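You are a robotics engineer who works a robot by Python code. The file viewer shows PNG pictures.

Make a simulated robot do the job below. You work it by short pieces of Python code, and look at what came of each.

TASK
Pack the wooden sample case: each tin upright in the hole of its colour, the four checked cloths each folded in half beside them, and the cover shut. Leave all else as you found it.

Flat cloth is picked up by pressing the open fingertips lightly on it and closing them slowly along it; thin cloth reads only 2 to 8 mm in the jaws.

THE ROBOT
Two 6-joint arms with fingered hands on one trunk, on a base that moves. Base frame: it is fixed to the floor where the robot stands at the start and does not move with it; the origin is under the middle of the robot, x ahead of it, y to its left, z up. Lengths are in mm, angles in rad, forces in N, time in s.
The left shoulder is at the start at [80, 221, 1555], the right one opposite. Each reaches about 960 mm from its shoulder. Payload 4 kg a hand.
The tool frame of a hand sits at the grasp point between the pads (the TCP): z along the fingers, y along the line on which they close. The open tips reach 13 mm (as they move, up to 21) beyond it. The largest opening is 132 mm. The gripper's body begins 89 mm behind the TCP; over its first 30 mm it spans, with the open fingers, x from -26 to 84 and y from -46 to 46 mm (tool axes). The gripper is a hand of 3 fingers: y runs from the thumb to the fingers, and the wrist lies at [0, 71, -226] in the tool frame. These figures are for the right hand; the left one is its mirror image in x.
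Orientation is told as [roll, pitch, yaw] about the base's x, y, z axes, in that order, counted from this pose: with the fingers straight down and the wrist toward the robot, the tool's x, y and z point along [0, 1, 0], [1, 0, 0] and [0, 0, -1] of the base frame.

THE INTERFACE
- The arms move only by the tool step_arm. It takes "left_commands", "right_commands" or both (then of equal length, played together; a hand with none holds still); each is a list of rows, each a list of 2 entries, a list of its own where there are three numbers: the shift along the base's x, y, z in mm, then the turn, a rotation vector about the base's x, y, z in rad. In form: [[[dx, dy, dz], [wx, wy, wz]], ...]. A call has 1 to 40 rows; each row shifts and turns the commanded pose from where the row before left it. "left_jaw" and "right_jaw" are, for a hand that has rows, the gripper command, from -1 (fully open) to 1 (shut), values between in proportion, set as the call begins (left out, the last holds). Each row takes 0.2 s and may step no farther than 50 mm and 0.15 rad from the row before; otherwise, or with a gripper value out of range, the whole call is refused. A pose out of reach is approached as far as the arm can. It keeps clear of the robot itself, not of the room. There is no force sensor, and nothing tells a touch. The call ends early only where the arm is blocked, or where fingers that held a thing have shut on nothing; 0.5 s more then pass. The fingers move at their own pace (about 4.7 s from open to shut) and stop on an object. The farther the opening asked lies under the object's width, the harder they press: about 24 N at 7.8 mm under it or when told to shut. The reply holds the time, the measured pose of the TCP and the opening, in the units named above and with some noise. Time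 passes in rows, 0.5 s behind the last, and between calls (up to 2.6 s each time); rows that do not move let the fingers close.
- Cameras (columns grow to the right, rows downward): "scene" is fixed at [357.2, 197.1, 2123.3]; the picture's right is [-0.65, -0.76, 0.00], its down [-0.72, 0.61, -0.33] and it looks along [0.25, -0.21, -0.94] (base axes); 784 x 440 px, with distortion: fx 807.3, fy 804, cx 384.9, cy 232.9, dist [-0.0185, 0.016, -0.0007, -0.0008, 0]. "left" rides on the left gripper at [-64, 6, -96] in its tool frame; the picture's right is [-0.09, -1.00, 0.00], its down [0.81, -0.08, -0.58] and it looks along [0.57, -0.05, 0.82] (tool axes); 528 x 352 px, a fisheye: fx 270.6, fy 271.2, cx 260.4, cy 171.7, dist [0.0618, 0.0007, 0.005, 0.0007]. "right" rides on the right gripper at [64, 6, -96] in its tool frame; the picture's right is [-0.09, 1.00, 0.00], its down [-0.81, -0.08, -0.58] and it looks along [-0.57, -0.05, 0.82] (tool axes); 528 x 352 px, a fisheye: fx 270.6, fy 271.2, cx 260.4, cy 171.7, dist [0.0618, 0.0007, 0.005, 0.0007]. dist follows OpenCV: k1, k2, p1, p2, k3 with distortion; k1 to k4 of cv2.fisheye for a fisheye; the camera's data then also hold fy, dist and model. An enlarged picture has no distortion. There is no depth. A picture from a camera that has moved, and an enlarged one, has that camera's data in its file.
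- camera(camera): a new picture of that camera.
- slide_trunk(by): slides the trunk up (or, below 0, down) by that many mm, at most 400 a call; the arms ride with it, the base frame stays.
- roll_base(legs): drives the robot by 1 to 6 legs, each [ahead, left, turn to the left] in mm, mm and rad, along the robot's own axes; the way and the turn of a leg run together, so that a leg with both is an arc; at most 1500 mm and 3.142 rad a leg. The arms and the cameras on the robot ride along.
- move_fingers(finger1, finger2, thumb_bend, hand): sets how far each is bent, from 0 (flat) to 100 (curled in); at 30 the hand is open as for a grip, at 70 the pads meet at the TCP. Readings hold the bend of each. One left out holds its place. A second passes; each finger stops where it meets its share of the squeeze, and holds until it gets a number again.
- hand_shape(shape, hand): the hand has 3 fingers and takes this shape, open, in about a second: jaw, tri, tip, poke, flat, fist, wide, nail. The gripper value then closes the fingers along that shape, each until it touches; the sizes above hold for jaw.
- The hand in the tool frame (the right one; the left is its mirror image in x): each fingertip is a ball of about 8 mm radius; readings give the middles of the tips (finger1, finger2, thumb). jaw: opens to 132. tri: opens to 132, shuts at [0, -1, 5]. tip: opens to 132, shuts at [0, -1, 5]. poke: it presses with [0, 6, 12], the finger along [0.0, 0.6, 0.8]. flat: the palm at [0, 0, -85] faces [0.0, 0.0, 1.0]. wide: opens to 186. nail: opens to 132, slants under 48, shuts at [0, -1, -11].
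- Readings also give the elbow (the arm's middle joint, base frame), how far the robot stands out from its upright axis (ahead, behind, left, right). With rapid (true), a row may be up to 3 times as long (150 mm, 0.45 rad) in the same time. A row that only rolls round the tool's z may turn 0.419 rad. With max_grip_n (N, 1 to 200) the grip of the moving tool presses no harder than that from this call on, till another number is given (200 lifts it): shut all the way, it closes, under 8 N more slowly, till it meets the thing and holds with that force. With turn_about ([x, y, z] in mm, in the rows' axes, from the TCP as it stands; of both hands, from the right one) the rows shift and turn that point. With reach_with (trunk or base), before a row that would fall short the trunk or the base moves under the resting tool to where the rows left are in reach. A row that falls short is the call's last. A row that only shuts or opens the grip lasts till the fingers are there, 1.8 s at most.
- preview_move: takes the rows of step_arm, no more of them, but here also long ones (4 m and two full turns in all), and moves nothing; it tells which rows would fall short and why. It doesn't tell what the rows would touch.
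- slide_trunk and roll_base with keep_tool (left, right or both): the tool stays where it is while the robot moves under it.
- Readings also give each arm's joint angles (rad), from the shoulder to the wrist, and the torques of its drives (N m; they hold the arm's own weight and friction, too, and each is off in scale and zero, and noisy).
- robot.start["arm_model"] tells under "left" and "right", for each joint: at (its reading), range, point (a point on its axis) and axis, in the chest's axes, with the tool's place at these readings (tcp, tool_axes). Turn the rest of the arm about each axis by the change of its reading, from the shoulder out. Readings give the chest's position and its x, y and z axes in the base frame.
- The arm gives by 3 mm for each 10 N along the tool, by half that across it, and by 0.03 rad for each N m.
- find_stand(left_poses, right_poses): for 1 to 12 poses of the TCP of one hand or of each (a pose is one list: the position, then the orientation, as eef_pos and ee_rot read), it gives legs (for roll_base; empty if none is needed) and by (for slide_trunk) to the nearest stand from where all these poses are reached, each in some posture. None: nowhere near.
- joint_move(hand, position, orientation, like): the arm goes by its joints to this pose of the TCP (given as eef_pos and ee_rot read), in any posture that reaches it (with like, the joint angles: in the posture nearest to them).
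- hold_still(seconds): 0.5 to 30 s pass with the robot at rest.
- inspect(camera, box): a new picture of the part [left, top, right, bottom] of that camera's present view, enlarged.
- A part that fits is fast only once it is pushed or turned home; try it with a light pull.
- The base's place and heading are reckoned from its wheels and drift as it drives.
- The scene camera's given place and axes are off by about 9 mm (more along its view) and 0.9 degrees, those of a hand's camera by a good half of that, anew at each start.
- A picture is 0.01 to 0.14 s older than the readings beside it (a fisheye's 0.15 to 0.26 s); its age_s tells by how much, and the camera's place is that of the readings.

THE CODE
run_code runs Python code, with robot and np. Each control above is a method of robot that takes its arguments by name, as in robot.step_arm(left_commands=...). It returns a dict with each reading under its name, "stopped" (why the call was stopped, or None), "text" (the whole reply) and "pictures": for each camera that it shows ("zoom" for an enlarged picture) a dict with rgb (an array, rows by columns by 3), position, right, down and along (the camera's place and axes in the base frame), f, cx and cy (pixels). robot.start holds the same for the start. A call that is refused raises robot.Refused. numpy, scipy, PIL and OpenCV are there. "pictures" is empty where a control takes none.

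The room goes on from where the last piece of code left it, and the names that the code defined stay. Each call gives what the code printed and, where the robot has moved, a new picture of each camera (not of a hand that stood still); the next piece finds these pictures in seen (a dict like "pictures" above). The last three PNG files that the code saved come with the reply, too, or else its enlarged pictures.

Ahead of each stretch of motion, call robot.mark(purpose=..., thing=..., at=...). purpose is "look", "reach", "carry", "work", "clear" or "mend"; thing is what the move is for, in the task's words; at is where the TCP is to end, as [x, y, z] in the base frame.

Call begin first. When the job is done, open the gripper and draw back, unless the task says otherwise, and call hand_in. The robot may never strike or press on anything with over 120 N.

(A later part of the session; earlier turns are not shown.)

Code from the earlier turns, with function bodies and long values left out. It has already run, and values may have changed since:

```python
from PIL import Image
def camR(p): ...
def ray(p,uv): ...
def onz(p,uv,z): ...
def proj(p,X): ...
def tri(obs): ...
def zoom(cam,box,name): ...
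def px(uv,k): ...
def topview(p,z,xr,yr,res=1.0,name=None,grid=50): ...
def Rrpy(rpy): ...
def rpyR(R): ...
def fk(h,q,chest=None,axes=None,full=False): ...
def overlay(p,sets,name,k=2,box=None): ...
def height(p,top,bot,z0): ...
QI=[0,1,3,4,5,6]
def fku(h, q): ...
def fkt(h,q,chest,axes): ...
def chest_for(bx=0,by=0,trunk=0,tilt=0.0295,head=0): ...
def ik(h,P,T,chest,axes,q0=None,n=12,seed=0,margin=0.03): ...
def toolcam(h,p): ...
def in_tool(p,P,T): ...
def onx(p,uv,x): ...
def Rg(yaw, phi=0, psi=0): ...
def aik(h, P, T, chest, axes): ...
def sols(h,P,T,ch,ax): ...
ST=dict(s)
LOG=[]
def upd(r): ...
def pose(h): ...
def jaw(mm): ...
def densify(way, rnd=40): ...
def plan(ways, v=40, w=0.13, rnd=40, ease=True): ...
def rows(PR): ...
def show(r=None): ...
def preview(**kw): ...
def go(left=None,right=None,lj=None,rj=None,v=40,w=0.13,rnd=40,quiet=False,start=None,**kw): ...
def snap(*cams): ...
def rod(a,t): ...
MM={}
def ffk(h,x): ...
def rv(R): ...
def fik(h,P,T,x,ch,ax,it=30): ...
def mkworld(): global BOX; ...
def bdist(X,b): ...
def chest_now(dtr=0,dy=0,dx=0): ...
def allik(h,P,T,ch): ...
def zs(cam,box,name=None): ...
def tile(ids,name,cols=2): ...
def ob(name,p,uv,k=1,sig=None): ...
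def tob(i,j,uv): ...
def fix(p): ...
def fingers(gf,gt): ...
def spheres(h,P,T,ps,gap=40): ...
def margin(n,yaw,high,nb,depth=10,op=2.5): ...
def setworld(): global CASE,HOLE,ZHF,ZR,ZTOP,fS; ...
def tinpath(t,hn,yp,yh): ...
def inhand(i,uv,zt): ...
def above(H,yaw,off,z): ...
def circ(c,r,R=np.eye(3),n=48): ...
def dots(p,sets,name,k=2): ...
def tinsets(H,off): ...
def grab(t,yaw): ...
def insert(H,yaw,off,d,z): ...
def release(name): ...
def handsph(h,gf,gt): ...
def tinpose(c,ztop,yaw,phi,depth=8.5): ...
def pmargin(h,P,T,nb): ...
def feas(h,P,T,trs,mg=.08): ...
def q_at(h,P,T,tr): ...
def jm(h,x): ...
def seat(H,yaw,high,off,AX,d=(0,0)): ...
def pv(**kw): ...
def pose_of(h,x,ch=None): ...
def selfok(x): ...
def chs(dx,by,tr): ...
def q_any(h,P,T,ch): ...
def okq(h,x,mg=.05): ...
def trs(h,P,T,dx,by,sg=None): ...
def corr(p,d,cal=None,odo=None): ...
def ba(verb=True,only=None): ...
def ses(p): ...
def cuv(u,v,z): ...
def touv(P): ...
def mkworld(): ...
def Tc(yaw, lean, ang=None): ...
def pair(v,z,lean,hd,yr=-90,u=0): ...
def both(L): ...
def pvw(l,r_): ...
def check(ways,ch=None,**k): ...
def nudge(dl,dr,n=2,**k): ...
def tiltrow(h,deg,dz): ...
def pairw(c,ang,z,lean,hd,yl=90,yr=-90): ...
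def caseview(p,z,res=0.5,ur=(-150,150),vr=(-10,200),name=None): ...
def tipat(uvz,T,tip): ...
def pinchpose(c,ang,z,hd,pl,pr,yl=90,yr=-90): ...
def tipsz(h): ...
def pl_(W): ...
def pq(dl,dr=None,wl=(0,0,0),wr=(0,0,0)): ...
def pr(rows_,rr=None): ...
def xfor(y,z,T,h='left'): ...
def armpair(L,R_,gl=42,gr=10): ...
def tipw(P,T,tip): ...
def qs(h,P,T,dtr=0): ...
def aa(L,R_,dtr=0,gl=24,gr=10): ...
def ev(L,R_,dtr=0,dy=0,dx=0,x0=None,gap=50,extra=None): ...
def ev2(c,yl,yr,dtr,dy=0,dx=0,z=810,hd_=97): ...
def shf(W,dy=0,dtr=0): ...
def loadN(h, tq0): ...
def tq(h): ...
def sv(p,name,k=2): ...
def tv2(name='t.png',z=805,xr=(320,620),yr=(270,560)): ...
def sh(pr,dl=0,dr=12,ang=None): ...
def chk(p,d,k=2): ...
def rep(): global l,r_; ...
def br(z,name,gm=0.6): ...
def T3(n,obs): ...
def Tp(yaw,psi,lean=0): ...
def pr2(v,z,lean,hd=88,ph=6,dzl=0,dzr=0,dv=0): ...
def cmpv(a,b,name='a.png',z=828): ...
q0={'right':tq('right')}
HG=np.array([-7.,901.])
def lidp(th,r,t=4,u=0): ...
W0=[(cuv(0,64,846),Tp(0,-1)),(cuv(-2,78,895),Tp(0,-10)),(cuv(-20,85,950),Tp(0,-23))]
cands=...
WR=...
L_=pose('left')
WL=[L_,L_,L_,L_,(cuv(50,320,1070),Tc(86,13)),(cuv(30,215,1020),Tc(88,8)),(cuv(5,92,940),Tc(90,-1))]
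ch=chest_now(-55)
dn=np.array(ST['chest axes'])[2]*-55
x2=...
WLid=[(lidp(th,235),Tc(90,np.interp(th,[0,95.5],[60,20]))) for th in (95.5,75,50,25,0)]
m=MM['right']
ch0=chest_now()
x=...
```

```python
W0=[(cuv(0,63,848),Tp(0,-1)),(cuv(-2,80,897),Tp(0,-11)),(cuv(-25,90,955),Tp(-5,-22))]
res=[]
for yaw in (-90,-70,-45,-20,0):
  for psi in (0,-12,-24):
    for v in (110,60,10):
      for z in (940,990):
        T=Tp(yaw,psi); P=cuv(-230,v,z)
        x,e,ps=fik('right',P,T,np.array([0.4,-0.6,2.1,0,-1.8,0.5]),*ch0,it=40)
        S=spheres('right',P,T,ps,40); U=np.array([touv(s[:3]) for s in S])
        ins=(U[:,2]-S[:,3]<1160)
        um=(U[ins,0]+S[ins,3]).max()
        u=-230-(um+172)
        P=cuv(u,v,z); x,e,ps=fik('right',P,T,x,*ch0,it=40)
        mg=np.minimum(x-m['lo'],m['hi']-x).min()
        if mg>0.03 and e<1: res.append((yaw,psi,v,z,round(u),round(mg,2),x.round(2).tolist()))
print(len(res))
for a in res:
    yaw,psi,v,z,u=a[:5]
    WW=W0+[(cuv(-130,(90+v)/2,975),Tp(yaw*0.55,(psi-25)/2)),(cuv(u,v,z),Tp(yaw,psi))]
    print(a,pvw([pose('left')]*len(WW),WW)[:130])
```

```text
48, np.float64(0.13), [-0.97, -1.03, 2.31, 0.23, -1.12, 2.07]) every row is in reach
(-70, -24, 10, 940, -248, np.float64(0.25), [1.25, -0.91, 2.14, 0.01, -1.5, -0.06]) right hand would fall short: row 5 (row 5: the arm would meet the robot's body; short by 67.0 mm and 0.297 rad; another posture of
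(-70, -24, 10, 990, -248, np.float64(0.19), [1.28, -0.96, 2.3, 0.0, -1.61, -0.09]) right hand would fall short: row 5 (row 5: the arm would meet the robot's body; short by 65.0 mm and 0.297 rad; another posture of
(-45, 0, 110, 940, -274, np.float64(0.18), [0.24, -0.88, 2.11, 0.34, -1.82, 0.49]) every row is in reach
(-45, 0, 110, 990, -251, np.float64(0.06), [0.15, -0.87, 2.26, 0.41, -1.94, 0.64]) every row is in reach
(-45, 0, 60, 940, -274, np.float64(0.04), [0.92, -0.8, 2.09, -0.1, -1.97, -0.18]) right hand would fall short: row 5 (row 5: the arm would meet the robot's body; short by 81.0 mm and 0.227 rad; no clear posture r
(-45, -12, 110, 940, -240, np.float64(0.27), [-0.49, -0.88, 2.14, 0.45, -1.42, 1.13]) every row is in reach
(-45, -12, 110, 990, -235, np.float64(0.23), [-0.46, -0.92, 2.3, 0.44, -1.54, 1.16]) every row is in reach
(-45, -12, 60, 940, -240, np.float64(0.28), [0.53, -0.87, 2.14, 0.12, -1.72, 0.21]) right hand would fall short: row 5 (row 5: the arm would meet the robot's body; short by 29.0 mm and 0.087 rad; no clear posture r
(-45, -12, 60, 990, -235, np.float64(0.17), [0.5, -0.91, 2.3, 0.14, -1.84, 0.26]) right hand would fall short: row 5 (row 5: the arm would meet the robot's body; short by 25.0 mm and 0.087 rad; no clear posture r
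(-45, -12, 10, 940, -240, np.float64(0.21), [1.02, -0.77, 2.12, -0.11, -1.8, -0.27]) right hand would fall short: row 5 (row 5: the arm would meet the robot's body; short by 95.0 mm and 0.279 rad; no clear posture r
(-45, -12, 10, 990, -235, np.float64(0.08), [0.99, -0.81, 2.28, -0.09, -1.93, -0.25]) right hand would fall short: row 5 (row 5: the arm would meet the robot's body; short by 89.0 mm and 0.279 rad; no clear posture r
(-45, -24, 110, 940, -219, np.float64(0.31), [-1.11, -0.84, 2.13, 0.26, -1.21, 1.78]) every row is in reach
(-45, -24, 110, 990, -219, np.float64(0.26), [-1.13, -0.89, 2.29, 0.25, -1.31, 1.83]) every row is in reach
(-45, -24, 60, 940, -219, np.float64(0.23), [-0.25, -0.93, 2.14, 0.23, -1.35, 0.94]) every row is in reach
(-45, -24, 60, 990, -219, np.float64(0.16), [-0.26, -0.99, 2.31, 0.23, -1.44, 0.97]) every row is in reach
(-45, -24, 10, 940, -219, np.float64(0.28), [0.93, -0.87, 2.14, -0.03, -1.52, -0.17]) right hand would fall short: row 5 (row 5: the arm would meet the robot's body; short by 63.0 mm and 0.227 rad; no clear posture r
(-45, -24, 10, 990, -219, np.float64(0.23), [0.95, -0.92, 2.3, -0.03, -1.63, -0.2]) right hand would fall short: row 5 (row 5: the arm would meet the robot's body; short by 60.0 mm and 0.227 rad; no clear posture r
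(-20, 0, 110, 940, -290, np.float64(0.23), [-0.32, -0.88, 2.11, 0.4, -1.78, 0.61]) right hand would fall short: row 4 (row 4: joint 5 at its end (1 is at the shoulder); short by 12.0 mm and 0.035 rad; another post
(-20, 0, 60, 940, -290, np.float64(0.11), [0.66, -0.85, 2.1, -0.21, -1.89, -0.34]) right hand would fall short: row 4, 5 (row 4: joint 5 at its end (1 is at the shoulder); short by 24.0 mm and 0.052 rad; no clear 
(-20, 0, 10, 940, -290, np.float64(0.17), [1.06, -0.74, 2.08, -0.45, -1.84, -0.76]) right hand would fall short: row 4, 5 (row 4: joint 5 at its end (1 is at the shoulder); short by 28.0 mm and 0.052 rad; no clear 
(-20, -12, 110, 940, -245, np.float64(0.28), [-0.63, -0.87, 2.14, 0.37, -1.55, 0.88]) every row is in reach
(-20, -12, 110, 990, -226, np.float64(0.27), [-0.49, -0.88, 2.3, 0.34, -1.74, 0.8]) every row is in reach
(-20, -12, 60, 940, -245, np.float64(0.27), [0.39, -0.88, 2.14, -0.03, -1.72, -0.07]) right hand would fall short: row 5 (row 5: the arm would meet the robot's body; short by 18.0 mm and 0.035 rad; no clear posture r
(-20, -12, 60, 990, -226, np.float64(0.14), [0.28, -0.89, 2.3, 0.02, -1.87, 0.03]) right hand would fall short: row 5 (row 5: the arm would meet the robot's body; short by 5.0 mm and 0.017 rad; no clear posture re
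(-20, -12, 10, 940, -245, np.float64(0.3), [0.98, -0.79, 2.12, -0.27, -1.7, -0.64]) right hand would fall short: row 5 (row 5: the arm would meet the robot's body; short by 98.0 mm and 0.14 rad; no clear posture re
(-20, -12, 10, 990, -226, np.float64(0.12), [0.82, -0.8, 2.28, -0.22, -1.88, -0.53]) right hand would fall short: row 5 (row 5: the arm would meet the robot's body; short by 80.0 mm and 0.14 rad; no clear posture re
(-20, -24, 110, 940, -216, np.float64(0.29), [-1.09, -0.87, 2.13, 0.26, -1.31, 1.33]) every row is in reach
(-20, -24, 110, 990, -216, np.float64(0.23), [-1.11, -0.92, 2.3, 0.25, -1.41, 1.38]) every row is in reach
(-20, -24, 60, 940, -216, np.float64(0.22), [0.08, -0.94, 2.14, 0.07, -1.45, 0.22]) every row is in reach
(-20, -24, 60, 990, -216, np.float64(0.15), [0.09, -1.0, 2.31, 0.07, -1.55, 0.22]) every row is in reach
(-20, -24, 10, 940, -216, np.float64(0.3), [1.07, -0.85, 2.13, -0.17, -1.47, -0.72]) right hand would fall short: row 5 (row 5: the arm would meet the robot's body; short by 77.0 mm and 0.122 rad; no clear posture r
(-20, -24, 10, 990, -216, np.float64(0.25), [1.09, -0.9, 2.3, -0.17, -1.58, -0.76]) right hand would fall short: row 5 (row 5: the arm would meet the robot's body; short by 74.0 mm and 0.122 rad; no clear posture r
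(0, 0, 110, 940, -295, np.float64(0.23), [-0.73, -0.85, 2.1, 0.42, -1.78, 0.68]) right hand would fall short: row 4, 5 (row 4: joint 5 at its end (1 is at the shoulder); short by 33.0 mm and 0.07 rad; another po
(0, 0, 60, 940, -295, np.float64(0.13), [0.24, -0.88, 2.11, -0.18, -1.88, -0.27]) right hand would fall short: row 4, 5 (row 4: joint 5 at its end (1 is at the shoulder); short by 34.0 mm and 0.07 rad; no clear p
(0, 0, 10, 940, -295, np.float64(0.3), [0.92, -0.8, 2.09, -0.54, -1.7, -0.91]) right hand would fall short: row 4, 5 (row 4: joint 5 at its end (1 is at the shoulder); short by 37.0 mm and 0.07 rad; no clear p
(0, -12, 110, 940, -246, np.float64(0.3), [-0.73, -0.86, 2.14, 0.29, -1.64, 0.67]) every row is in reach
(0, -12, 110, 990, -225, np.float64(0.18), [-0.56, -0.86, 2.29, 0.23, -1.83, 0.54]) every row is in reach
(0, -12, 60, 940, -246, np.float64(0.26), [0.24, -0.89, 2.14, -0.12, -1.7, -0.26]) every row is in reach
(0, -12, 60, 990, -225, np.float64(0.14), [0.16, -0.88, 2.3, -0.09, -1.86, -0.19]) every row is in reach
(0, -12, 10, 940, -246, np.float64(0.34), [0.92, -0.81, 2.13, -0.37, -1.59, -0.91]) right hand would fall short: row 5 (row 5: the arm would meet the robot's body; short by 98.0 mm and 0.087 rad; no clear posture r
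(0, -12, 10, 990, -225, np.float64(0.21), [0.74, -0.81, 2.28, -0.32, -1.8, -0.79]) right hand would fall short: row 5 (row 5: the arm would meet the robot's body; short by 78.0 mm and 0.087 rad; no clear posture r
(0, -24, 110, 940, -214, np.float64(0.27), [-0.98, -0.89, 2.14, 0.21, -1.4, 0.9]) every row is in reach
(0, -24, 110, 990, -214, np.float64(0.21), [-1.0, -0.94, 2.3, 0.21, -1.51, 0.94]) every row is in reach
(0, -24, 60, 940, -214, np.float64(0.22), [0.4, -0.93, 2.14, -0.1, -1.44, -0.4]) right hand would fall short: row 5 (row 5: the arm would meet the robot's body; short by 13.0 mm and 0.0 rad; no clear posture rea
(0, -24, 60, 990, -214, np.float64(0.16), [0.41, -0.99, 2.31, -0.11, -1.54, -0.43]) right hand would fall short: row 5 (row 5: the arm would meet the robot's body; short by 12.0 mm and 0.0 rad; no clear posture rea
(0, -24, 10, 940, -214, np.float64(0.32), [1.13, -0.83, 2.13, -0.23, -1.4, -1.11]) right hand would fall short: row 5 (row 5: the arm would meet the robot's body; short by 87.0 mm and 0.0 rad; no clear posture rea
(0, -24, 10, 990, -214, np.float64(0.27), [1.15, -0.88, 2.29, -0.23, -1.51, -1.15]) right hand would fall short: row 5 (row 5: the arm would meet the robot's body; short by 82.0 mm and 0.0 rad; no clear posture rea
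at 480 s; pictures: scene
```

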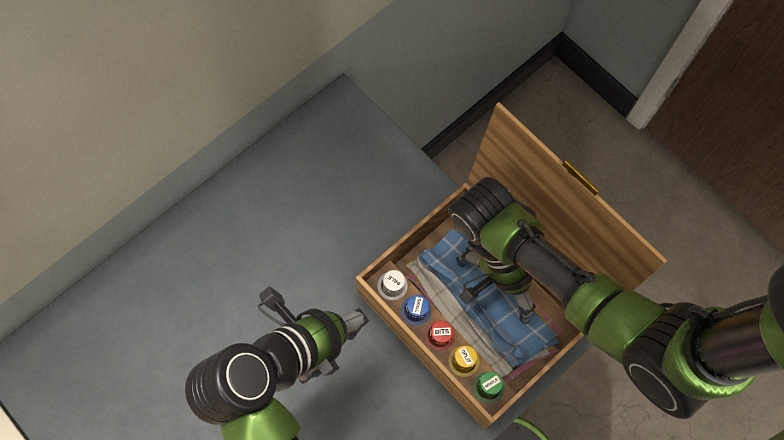

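```python
def sweepclr(h,P,T,x0,ch,gap):
    x,e,ps=fik(h,P,T,x0,*ch,it=60); S=spheres(h,P,T,ps,gap); U=np.array([touv(s[:3]) for s in S])
    du=np.maximum(np.abs(U[:,0])-153,0); dr=np.maximum(np.hypot(U[:,1]-HG[0],np.maximum(U[:,2]-HG[1],0))-242,0)
    return (np.hypot(du,dr)-S[:,3]).min().round(),x.round(2)
Rp=(cuv(-250,110,985),Tp(-8,-14))
WR=[(cuv(0,63,850),Tp(0,-1.5)),(cuv(-2,80,899),Tp(0,-11)),(cuv(-25,92,960),Tp(-2,-21)),(cuv(-130,102,985),Tp(-5,-21)),Rp,Rp]
L_=pose('left')
WL=[L_,L_,L_,(cuv(45,280,1055),Tc(87,11)),(cuv(22,170,1000),Tc(89,5)),(cuv(5,92,940),Tc(90,-1))]
x=check({'left':[L_]+WL,'right':[pose('right')]+WR},gap=120)
print(pvw(WL,WR))
print(sweepclr('right',Rp[0]+dn,Rp[1],x['right'],ch,120))
x2=check({'left':[(WL[-1][0]+dn,WL[-1][1]),(cuv(5,90,830),Tc(90,-2))],'right':[(Rp[0]+dn,Rp[1])]*2},ch=ch,gap=76,x0=x)
WLid=[(lidp(th,235),Tc(90,np.interp(th,[0,95.5],[60,20]))) for th in (95.5,75,50,25,0)]
x3=check({'left':WLid,'right':[(Rp[0]+dn,Rp[1])]*5},ch=ch,gap=20,x0=x2,skip=('lid','tab'))
```

```text
left n 13 ikerr 0.0 margin(j,row) (0.34, 5, 1) step 0.15 end [-0.91, 0.17, 1.38, 0.44, -1.0, 2.36] {'wallR': (33, 48, 13), 'lid': (30, 48, 13), 'tins': (34, 18, 13)}
right n 13 ikerr 0.1 margin(j,row) (0.04, 5, 2) step 0.32 end [-0.89, -0.93, 2.29, 0.36, -1.59, 0.96] {'wallN': (37, 48, 5), 'wallR': (37, 39, 0), 'lid': (35, 11, 0), 'table': (12, 48, 0), 'tins': (37, 16, 0)}
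arm-arm 125 at row 3
every row is in reach
(np.float64(22.0), array([-0.89, -0.93,  2.29,  0.36, -1.59,  0.96]))
left n 3 ikerr 0.0 margin(j,row) (0.66, 6, 1) step 0.12 end [-0.91, 0.22, 1.14, 0.48, -0.85, 2.28] {'wallR': (16, 58, 3), 'lid': (31, 58, 2), 'table': (12, 48, 3), 'rack': (8, 34, 3), 'tins': (16, 38, 2)}
right n 3 ikerr 0.0 margin(j,row) (0.22, 2, 3) step 0.00 end [-0.89, -0.93, 2.29, 0.36, -1.59, 0.96] {}
arm-arm 135 at row 0
left n 11 ikerr 0.1 margin(j,row) (0.42, 6, 1) step 0.22 end [-0.18, -0.15, 1.25, 1.82, -1.47, 1.04] {'wallL': (-7, 19, 11), 'rack': (18, 18, 11), 'tins': (14, 18, 10)}
right n 11 ikerr 0.0 margin(j,row) (0.22, 2, 11) step 0.00 end [-0.89, -0.93, 2.29, 0.36, -1.59, 0.96] {}
arm-arm 122 at row 0
at 480 s; pictures: scene
```

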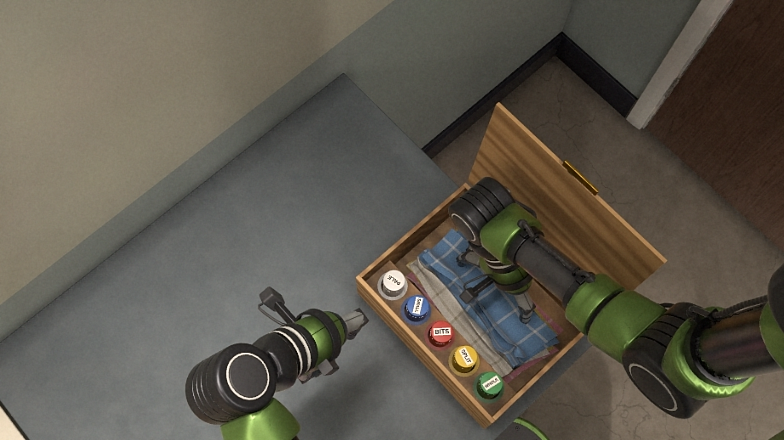

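```python
robot.mark(purpose='reach',thing='blue cloth (to spread its pleat)',at=cuv(5,90,830).round().tolist())
r=go(left=WL,right=WR,lj=44,v=30,rnd=25)
pl1=snap('left'); sc3=zs('scene',[380,180,620,420])
```

```text
left [498.8, -135.6, 938.5] [0.005, -0.016, 1.611] gap 42.8 q [-0.9, 0.17, 0.0, 1.37, 0.45, -1.0, 2.35] tq [0.7, 13.1, -1.6, 6.2, 0.7, 0.4, -0.1]
right [244.1, -129.9, 983.8] [0.016, -0.229, -0.105] gap 120.0 q [-0.74, -0.93, 0.0, 2.29, 0.34, -1.64, 0.83] tq [-1.5, -6.0, 0.4, 7.2, 0.0, 0.2, 0.0]
chest [154.7, 52.3, 1587.5] lean [0.0275, -0.0009] base [110.4, 52.9, 0.012] t 484.0
 err left [-0.  -0.7 -1.5] [-0.002, 0.005, -0.001] rows 17
 err right [ 0.8 -2.5 -1.2] [0.017, 0.014, -0.003] rows 17
pic 482 left
zoom 483 scene [380, 180, 620, 420] (443, 784, 3) 1480.6
at 484 s; pictures: scene, right, left, 1217_zoom.png
```

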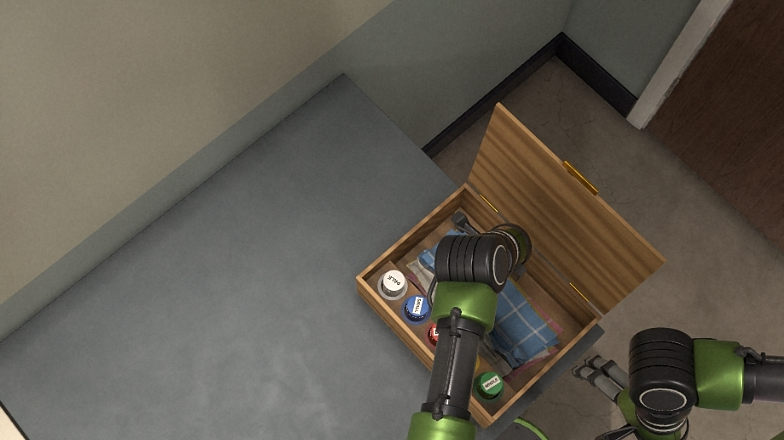

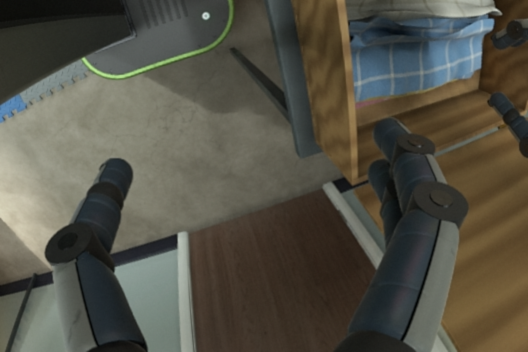

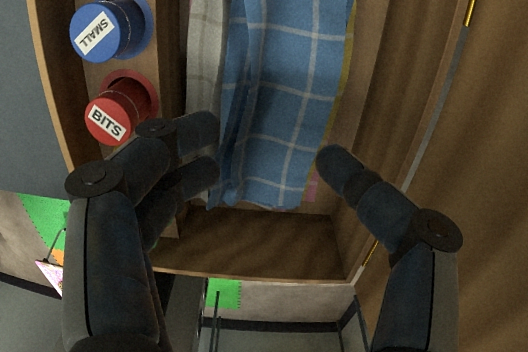

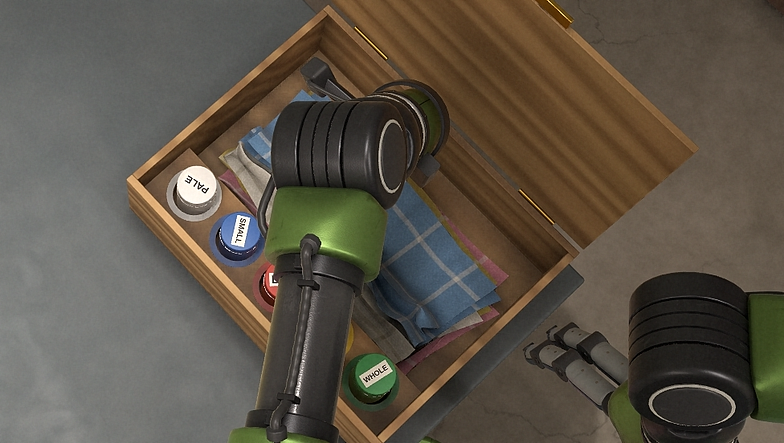

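```python
r=upd(robot.slide_trunk(by=-55)); show(r)
print(touv(pose('left')[0]),touv(pose('right')[0]))
pl2=snap('left'); z5=zs('left',[130,0,400,230]); br(z5,'a.png',0.6)
Image.fromarray(np.hstack([caseview(x,835,res=0.4,ur=(-145,145),vr=(0,170)) for x in (pl1,pl2)])).save('b.png')
```

```text
left [498.9, -136.0, 884.3] [0.005, -0.014, 1.609] gap 42.8 q [-0.9, 0.17, 0.0, 1.37, 0.45, -1.0, 2.35] tq [0.9, 13.5, -1.1, 5.4, 0.6, 0.4, -0.1]
right [243.9, -129.8, 929.5] [0.016, -0.232, -0.105] gap 120.0 q [-0.73, -0.93, 0.0, 2.29, 0.34, -1.64, 0.82] tq [-2.5, -5.1, -0.2, 6.2, 0.1, 0.3, 0.2]
chest [153.1, 52.2, 1532.8] lean [0.0274, -0.001] base [110.5, 52.9, 0.012] t 485.2
[  5.01  90.86 884.3 ] [-249.51  107.61  929.5 ]
pic 484 left
zoom 485 left [130, 0, 400, 230] (528, 528, 3) 434.4
at 485 s; pictures: scene, right, left, a.png, b.png
```

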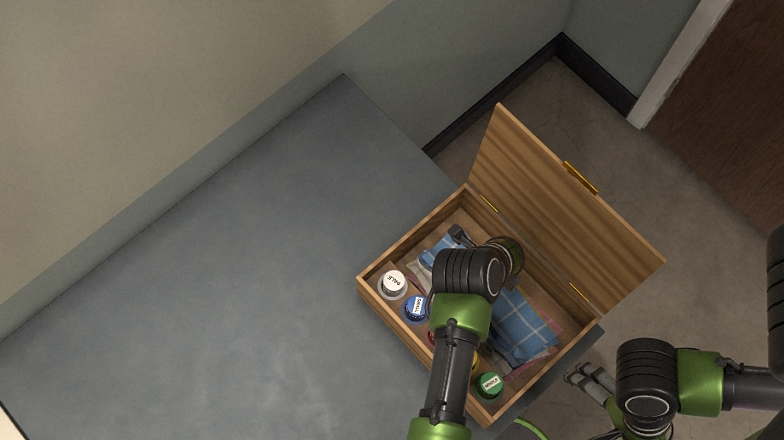

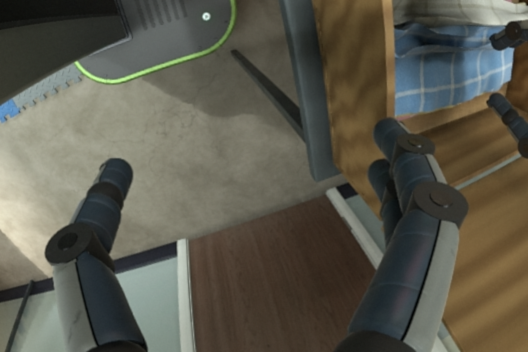

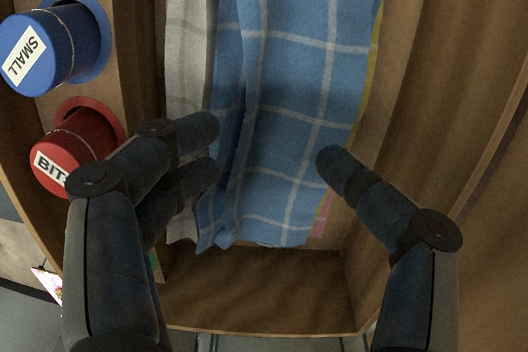

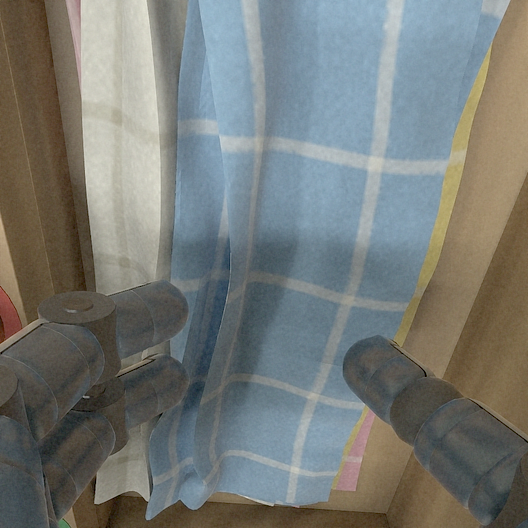

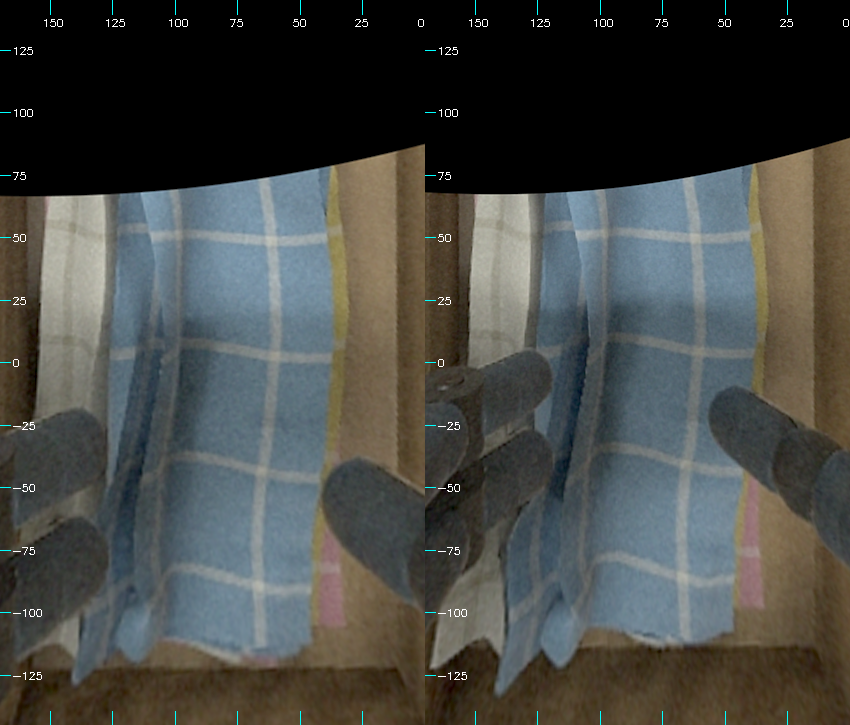

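```python
idx=[i for i,p in enumerate(LOG) if i>370 and p.get('cam')=='scene' and p['f']>1000]
print([(i,round(LOG[i]['f']),np.round(LOG[i]['base'][:2]).tolist()) for i in idx])
```

```text
[(412, 1367, [110.0, 60.0]), (413, 1367, [110.0, 60.0]), (417, 1367, [110.0, 60.0]), (420, 1367, [110.0, 60.0]), (422, 1481, [110.0, 60.0]), (426, 1481, [106.0, 264.0]), (450, 1367, [110.0, 53.0]), (454, 1367, [110.0, 53.0]), (455, 1367, [110.0, 53.0]), (459, 1367, [110.0, 53.0]), (464, 2966, [110.0, 53.0]), (468, 5081, [110.0, 53.0]), (471, 1481, [110.0, 53.0]), (477, 1481, [110.0, 53.0]), (481, 1481, [110.0, 53.0]), (483, 1481, [110.0, 53.0])]
at 485 s; pictures: none, as the robot has not moved
```

```python
cmpv(LOG[422],LOG[426],'a.png',z=822)
```

```text
at 485 s; pictures: a.png
```

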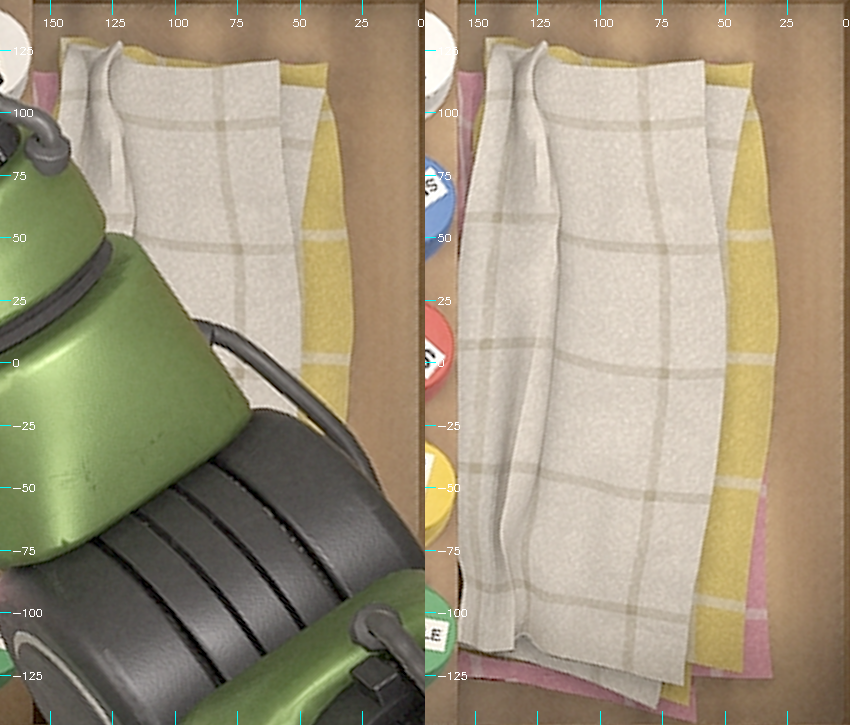

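```python
W=[(cuv(4,94,852),Tc(90,-2))]
check({'left':[pose('left')]+W+[(cuv(4,94,830),Tc(90,-2)),(cuv(4,98.5,830),Tc(90,-2))]},gap=69)
r=go(left=W,lj=32,v=12)
q0['left']=tq('left'); print(tipsz('left'))
z6=zs('left',[130,0,400,230]); br(z6,'a.png',0.6)
z7=zs('right',[440,0,528,110]); br(z7,'b.png',0.7)
```

```text
left n 3 ikerr 0.0 margin(j,row) (0.67, 6, 1) step 0.11 end [-0.9, 0.2, 1.17, 0.48, -0.86, 2.27] {'wallR': (20, 58, 2), 'lid': (31, 58, 1), 'table': (12, 48, 3), 'rack': (1, 35, 3), 'tins': (9, 38, 3)}
left [497.0, -132.4, 852.6] [-0.002, -0.038, 1.611] gap 31.5 q [-0.91, 0.19, 0.0, 1.26, 0.45, -0.92, 2.32] tq [0.5, 13.3, -1.6, 5.6, 0.5, 0.2, -0.1]
right [243.9, -129.9, 928.8] [0.016, -0.23, -0.105] gap 120.0 q [-0.72, -0.93, 0.0, 2.28, 0.33, -1.64, 0.81] tq [-2.4, -6.5, 0.2, 6.2, 0.0, 0.2, 0.2]
chest [153.1, 52.2, 1533.0] lean [0.0274, -0.001] base [110.4, 52.9, 0.012] t 487.1
 err left [-0.8  0.5  0.6] [0.003, -0.002, -0.001] rows 4
[847.8 847.5 847.8]
zoom 486 left [130, 0, 400, 230] (528, 528, 3) 434.4
zoom 487 right [440, 0, 528, 110] (528, 528, 3) 640.3
at 487 s; pictures: scene, left, a.png, b.png
```

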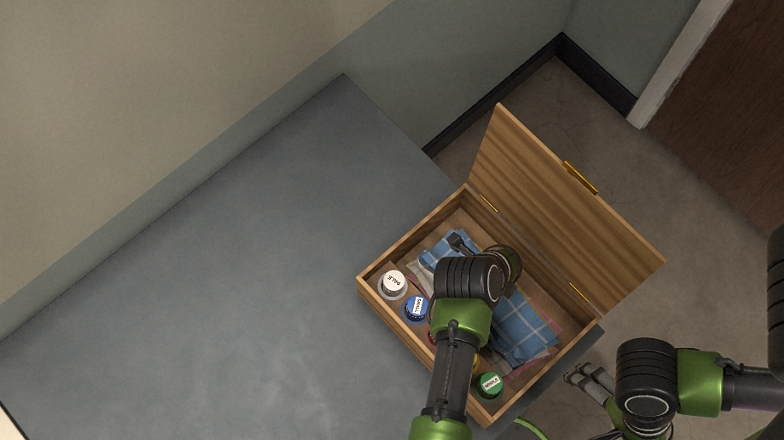

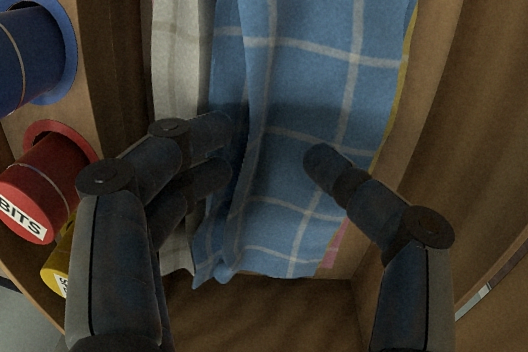

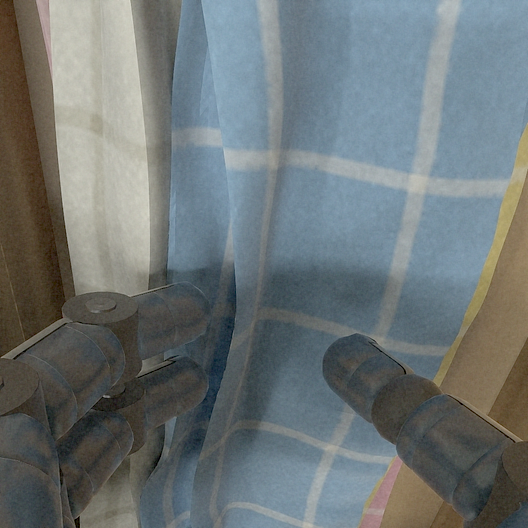

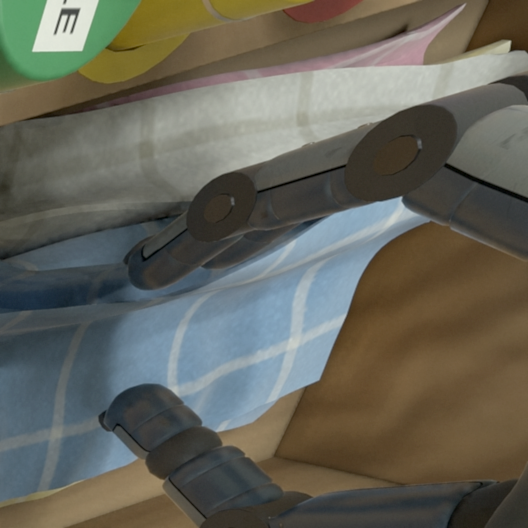

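```python
r=go(left=[(cuv(4,92.5,842),Tc(90,-2)),(cuv(4,92.5,831),Tc(90,-2))],v=6,rnd=3)
print(loadN('left',q0['left']),tipsz('left'),ST['left_bend'],ST['left_fingertips'])
z8=zs('left',[130,0,400,230]); br(z8,'a.png',0.6)
z9=zs('right',[440,0,528,110]); br(z9,'b.png',0.7)
```

```text
left [497.8, -134.2, 831.2] [-0.002, -0.037, 1.611] gap 31.6 q [-0.91, 0.21, 0.0, 1.16, 0.48, -0.86, 2.28] tq [1.6, 14.0, -1.6, 5.0, 0.7, 0.3, -0.2]
right [243.8, -129.8, 928.8] [0.016, -0.23, -0.105] gap 120.0 q [-0.72, -0.93, 0.0, 2.28, 0.33, -1.64, 0.81] tq [-2.6, -5.1, 0.1, 6.6, 0.0, 0.2, 0.0]
chest [153.0, 52.4, 1533.0] lean [0.0273, -0.0009] base [110.4, 52.9, 0.012] t 488.6
 err left [-0.   0.2  0.2] [0.002, -0.002, -0.001] rows 5
[-2.8  1.   2.6] [826.4 826.1 826.4] [60.0, 60.0, 60.0] [[-11.2, 23.5, 5.7], [12.7, 24.6, 6.0], [0.3, -24.9, 3.9]]
zoom 488 left [130, 0, 400, 230] (528, 528, 3) 434.4
zoom 489 right [440, 0, 528, 110] (528, 528, 3) 640.3
at 489 s; pictures: scene, left, a.png, b.png
```

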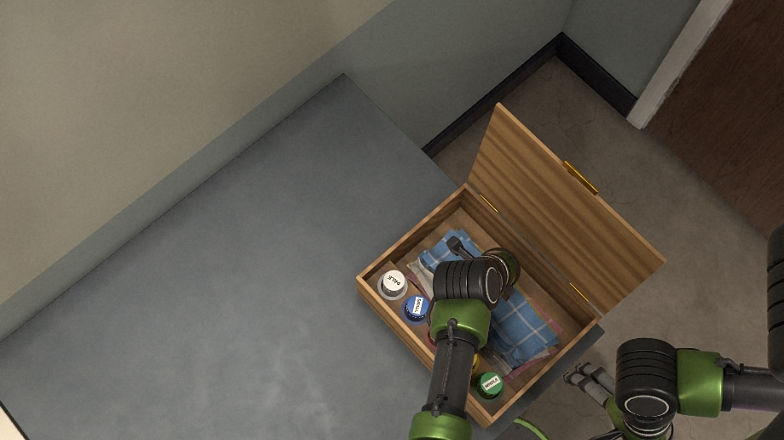

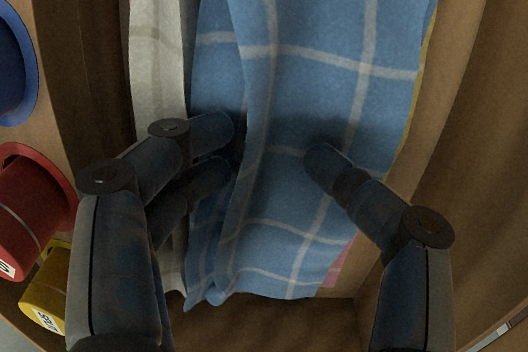

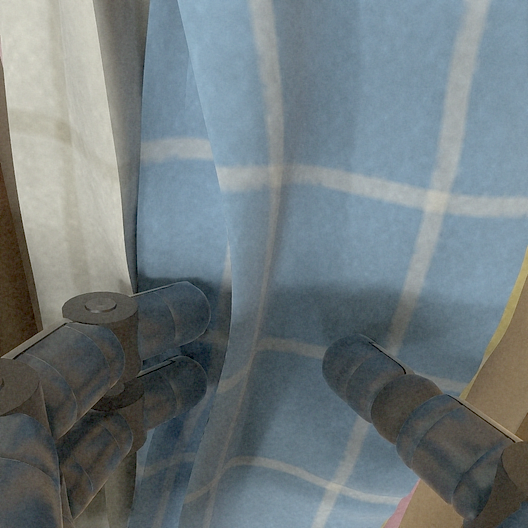

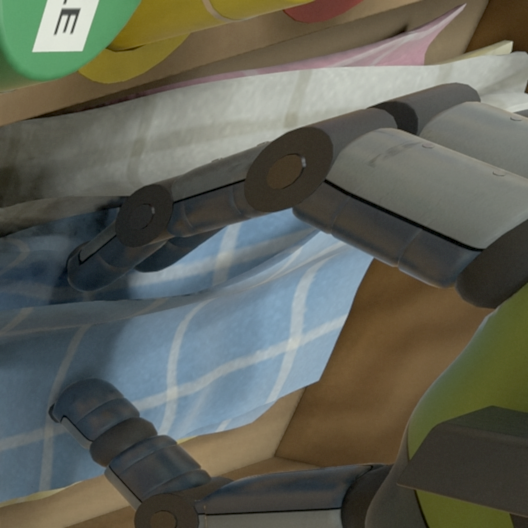

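```python
robot.mark(purpose='work',thing='blue cloth (spread the pleat flat)',at=cuv(4,96,829).round().tolist())
r=go(left=[(cuv(4,92.5,828.8),Tc(90,-1.7))],v=3,quiet=True)
print(loadN('left',q0['left']),tipsz('left'),ST['left_bend'],ST['left_fingertips'])
d=cuv(4,94.5,0)-cuv(4,92.5,0)
r=upd(robot.step_arm(left_commands=[[list(d/4),[0,0,0]]]*4,left_jaw=jaw(52))); show(r)
print(loadN('left',q0['left']),tipsz('left'),ST['left_bend'],ST['left_fingertips'])
z10=zs('left',[130,0,400,230]); br(z10,'a.png',0.6)
z11=zs('right',[440,0,528,110]); br(z11,'b.png',0.7)
sc4=zs('scene',[380,180,620,420]); cmpv(sc3,sc4,'c.png')
```

```text
[-1.6  1.6  5.2] [824.8 824.6 825.6] [60.0, 60.0, 61.0] [[-11.2, 23.5, 5.7], [12.7, 24.6, 6.0], [-0.3, -24.1, 3.7]]
left [497.4, -132.2, 829.1] [0.007, -0.028, 1.613] gap 29.8 q [-0.9, 0.21, 0.0, 1.16, 0.5, -0.85, 2.26] tq [0.6, 13.2, -1.4, 5.0, 0.5, 0.2, -0.0]
right [243.8, -129.8, 928.8] [0.016, -0.23, -0.105] gap 120.0 q [-0.72, -0.93, 0.0, 2.28, 0.33, -1.64, 0.81] tq [-1.0, -5.6, 0.4, 6.9, -0.0, 0.2, 0.0]
chest [152.9, 52.3, 1533.0] lean [0.0273, -0.0009] base [110.4, 52.9, 0.012] t 491.4
[-0.7  0.9  2. ] [825.1 825.6 824.8] [64.0, 64.0, 60.0] [[-12.5, 19.0, 4.4], [12.4, 19.1, 4.1], [0.1, -23.1, 3.7]]
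zoom 490 left [130, 0, 400, 230] (528, 528, 3) 434.4
zoom 491 right [440, 0, 528, 110] (528, 528, 3) 640.3
zoom 492 scene [380, 180, 620, 420] (443, 784, 3) 1480.6
at 491 s; pictures: scene, a.png, b.png, c.png
```

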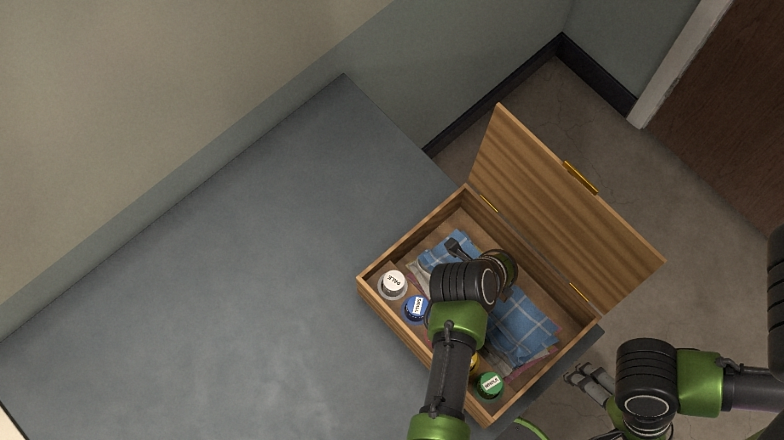

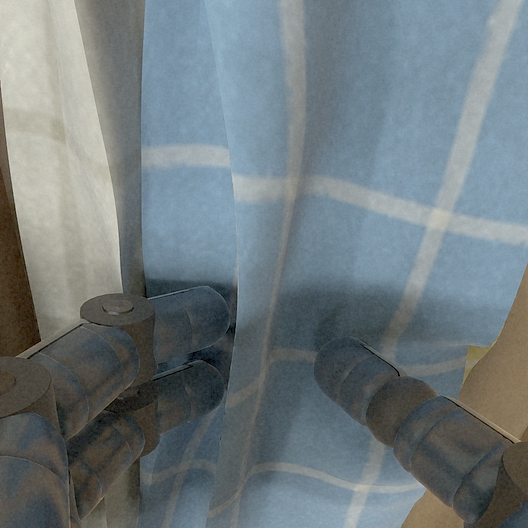

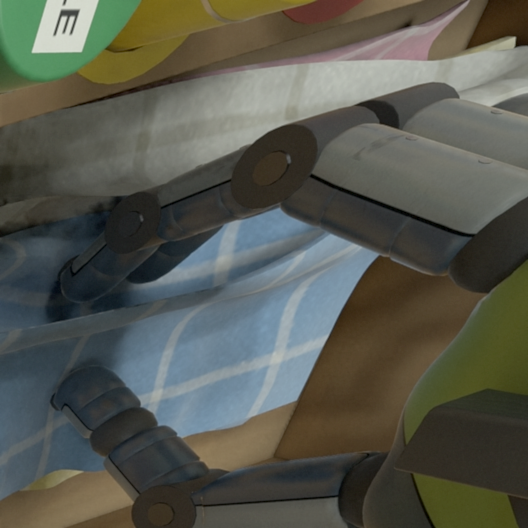

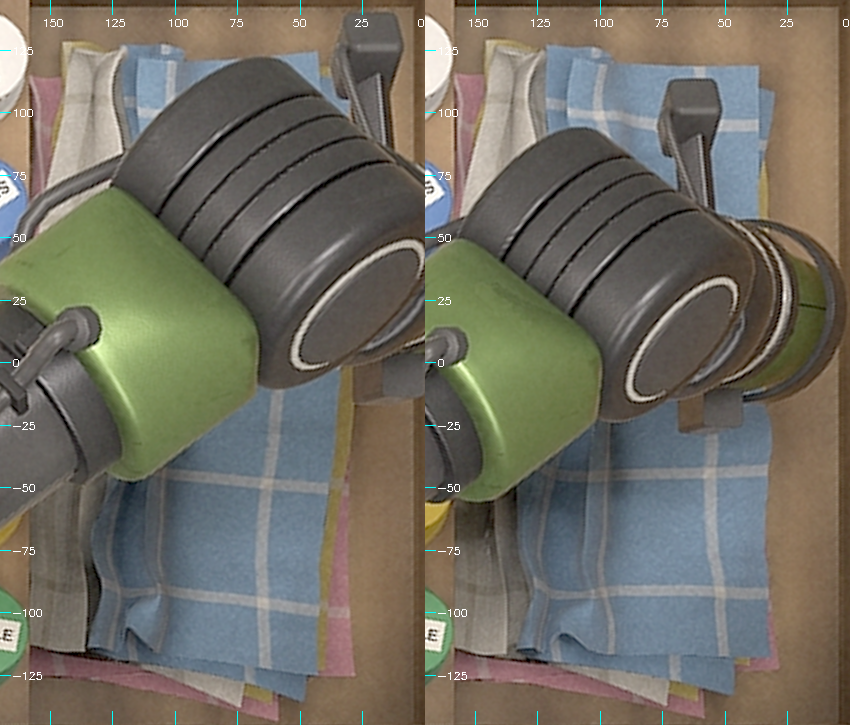

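```python
print(r['text'][:1500]); print(jaw(52),jaw(32))
```

```text
t: 491.4
left_eef_pos: [497.4, -132.2, 829.1]
left_ee_rot: [0.007, -0.028, 1.613]
left_finger_gap: 29.8
left_shape: jaw
left_bend: [64.0, 64.0, 60.0]
left_fingertips: [[-12.5, 19.0, 4.4], [12.4, 19.1, 4.1], [0.1, -23.1, 3.7]]
left_joint angles: [-0.899, 0.208, 0.0, 1.155, 0.499, -0.85, 2.258]
left_joint torques: [0.58, 13.23, -1.37, 5.01, 0.51, 0.15, -0.02]
left_elbow: [261.0, 187.0, 1170.0]
right_eef_pos: [243.8, -129.8, 928.8]
right_ee_rot: [0.016, -0.23, -0.105]
right_finger_gap: 120.0
right_shape: jaw
right_bend: [34.0, 33.0, 34.0]
right_fingertips: [[11.8, 68.0, 5.4], [-11.6, 68.6, 4.3], [-0.4, -68.5, 3.7]]
right_joint angles: [-0.724, -0.93, 0.0, 2.285, 0.333, -1.644, 0.808]
right_joint torques: [-1.02, -5.63, 0.42, 6.91, -0.01, 0.22, 0.04]
right_elbow: [-13.0, -353.0, 1275.0]
left joints allow a turn about the tool's z of: [1.222, -0.524]
trunk travel left (down, up): [-782.0, 58.0]
robot x, y, heading: [110.4, 52.9, 0.012]
stands out: [470.0, 290.0, 320.0, 490.0]
chest position: [152.9, 52.3, 1533.0]
chest axes: [[0.9996, 0.0107, -0.0273], [-0.0107, 0.9999, 0.0012], [0.0273, -0.0009, 0.9996]]
0.21212121212121215 0.5151515151515151
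at 491 s; pictures: none, as the robot has not moved
```

```python
rr=robot.camera(camera='left'); print({k:v for k,v in rr.items() if k not in('pictures','text')}); print(rr['text'][:600])
z12=zs('left',[130,0,400,230]); br(z12,'a.png',0.6)
Image.fromarray(np.hstack([caseview(x,825,res=0.3,ur=(-110,70),vr=(10,160)) for x in (z8,z10,z12)])).save('b.png')
```

```text
{'stopped': None, 'taken': ''}
taken
zoom 493 left [130, 0, 400, 230] (528, 528, 3) 434.4
at 491 s; pictures: a.png, b.png
```

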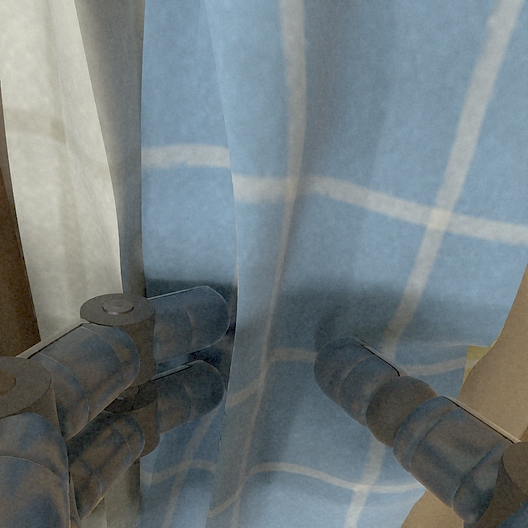

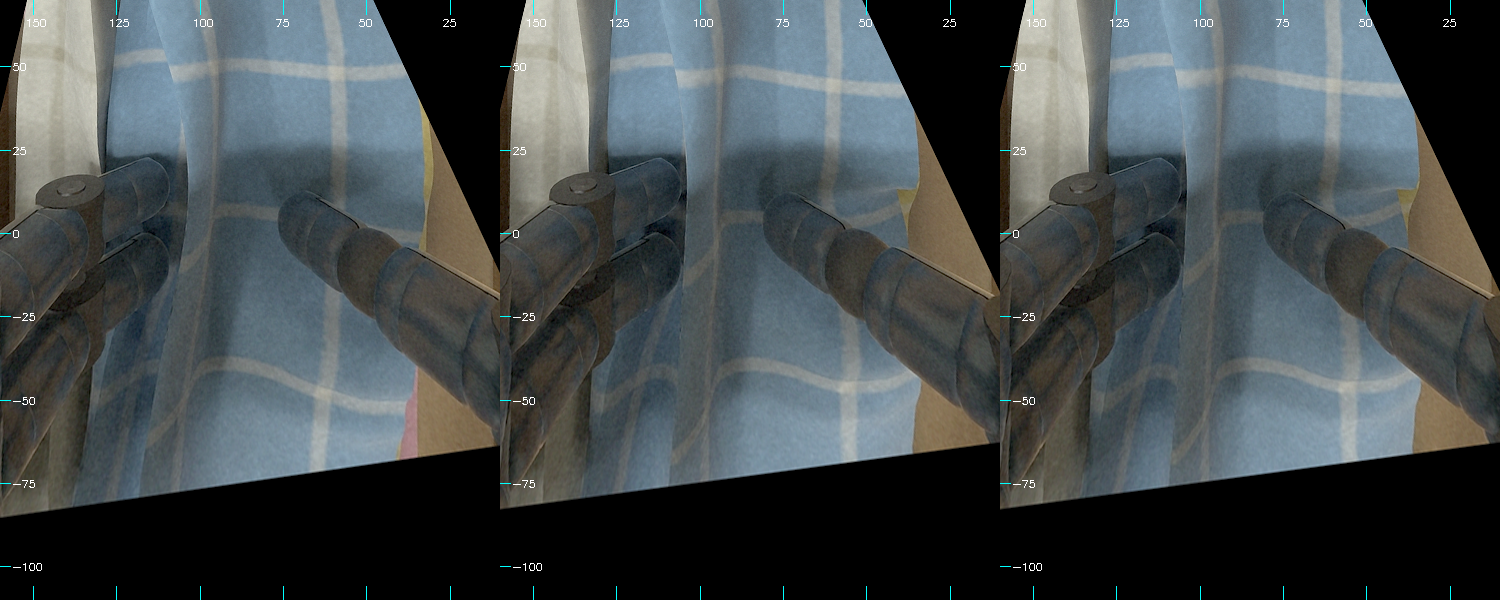

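```python
r=upd(robot.move_fingers(finger1=55,finger2=55,thumb_bend=56,hand='left')); show(r)
print(loadN('left',q0['left']),tipsz('left'),ST['left_bend'],ST['left_fingertips'])
z13=zs('left',[130,0,400,230]); br(z13,'a.png',0.6)
z14=zs('right',[440,0,528,110]); br(z14,'b.png',0.7)
sc5=zs('scene',[380,180,620,420]); cmpv(sc4,sc5,'c.png')
```

```text
left [497.4, -131.9, 829.6] [0.007, -0.026, 1.613] gap 48.2 q [-0.9, 0.21, 0.0, 1.16, 0.5, -0.85, 2.26] tq [0.6, 12.9, -1.4, 4.7, 0.6, 0.3, -0.1]
right [243.8, -129.7, 928.8] [0.016, -0.23, -0.105] gap 120.0 q [-0.72, -0.93, 0.0, 2.28, 0.33, -1.64, 0.81] tq [-2.4, -5.3, -0.6, 7.0, 0.0, 0.2, 0.2]
chest [152.8, 52.7, 1533.0] lean [0.0272, -0.0007] base [110.4, 53.0, 0.012] t 492.3
[-1.   1.5  3.5] [825.7 825.6 824.9] [55.0, 55.0, 57.0] [[-11.9, 32.0, 4.7], [11.0, 32.1, 4.9], [-0.1, -29.9, 3.9]]
zoom 494 left [130, 0, 400, 230] (528, 528, 3) 434.4
zoom 495 right [440, 0, 528, 110] (528, 528, 3) 640.3
zoom 496 scene [380, 180, 620, 420] (443, 784, 3) 1480.6
at 492 s; pictures: scene, left, a.png, b.png, c.png
```

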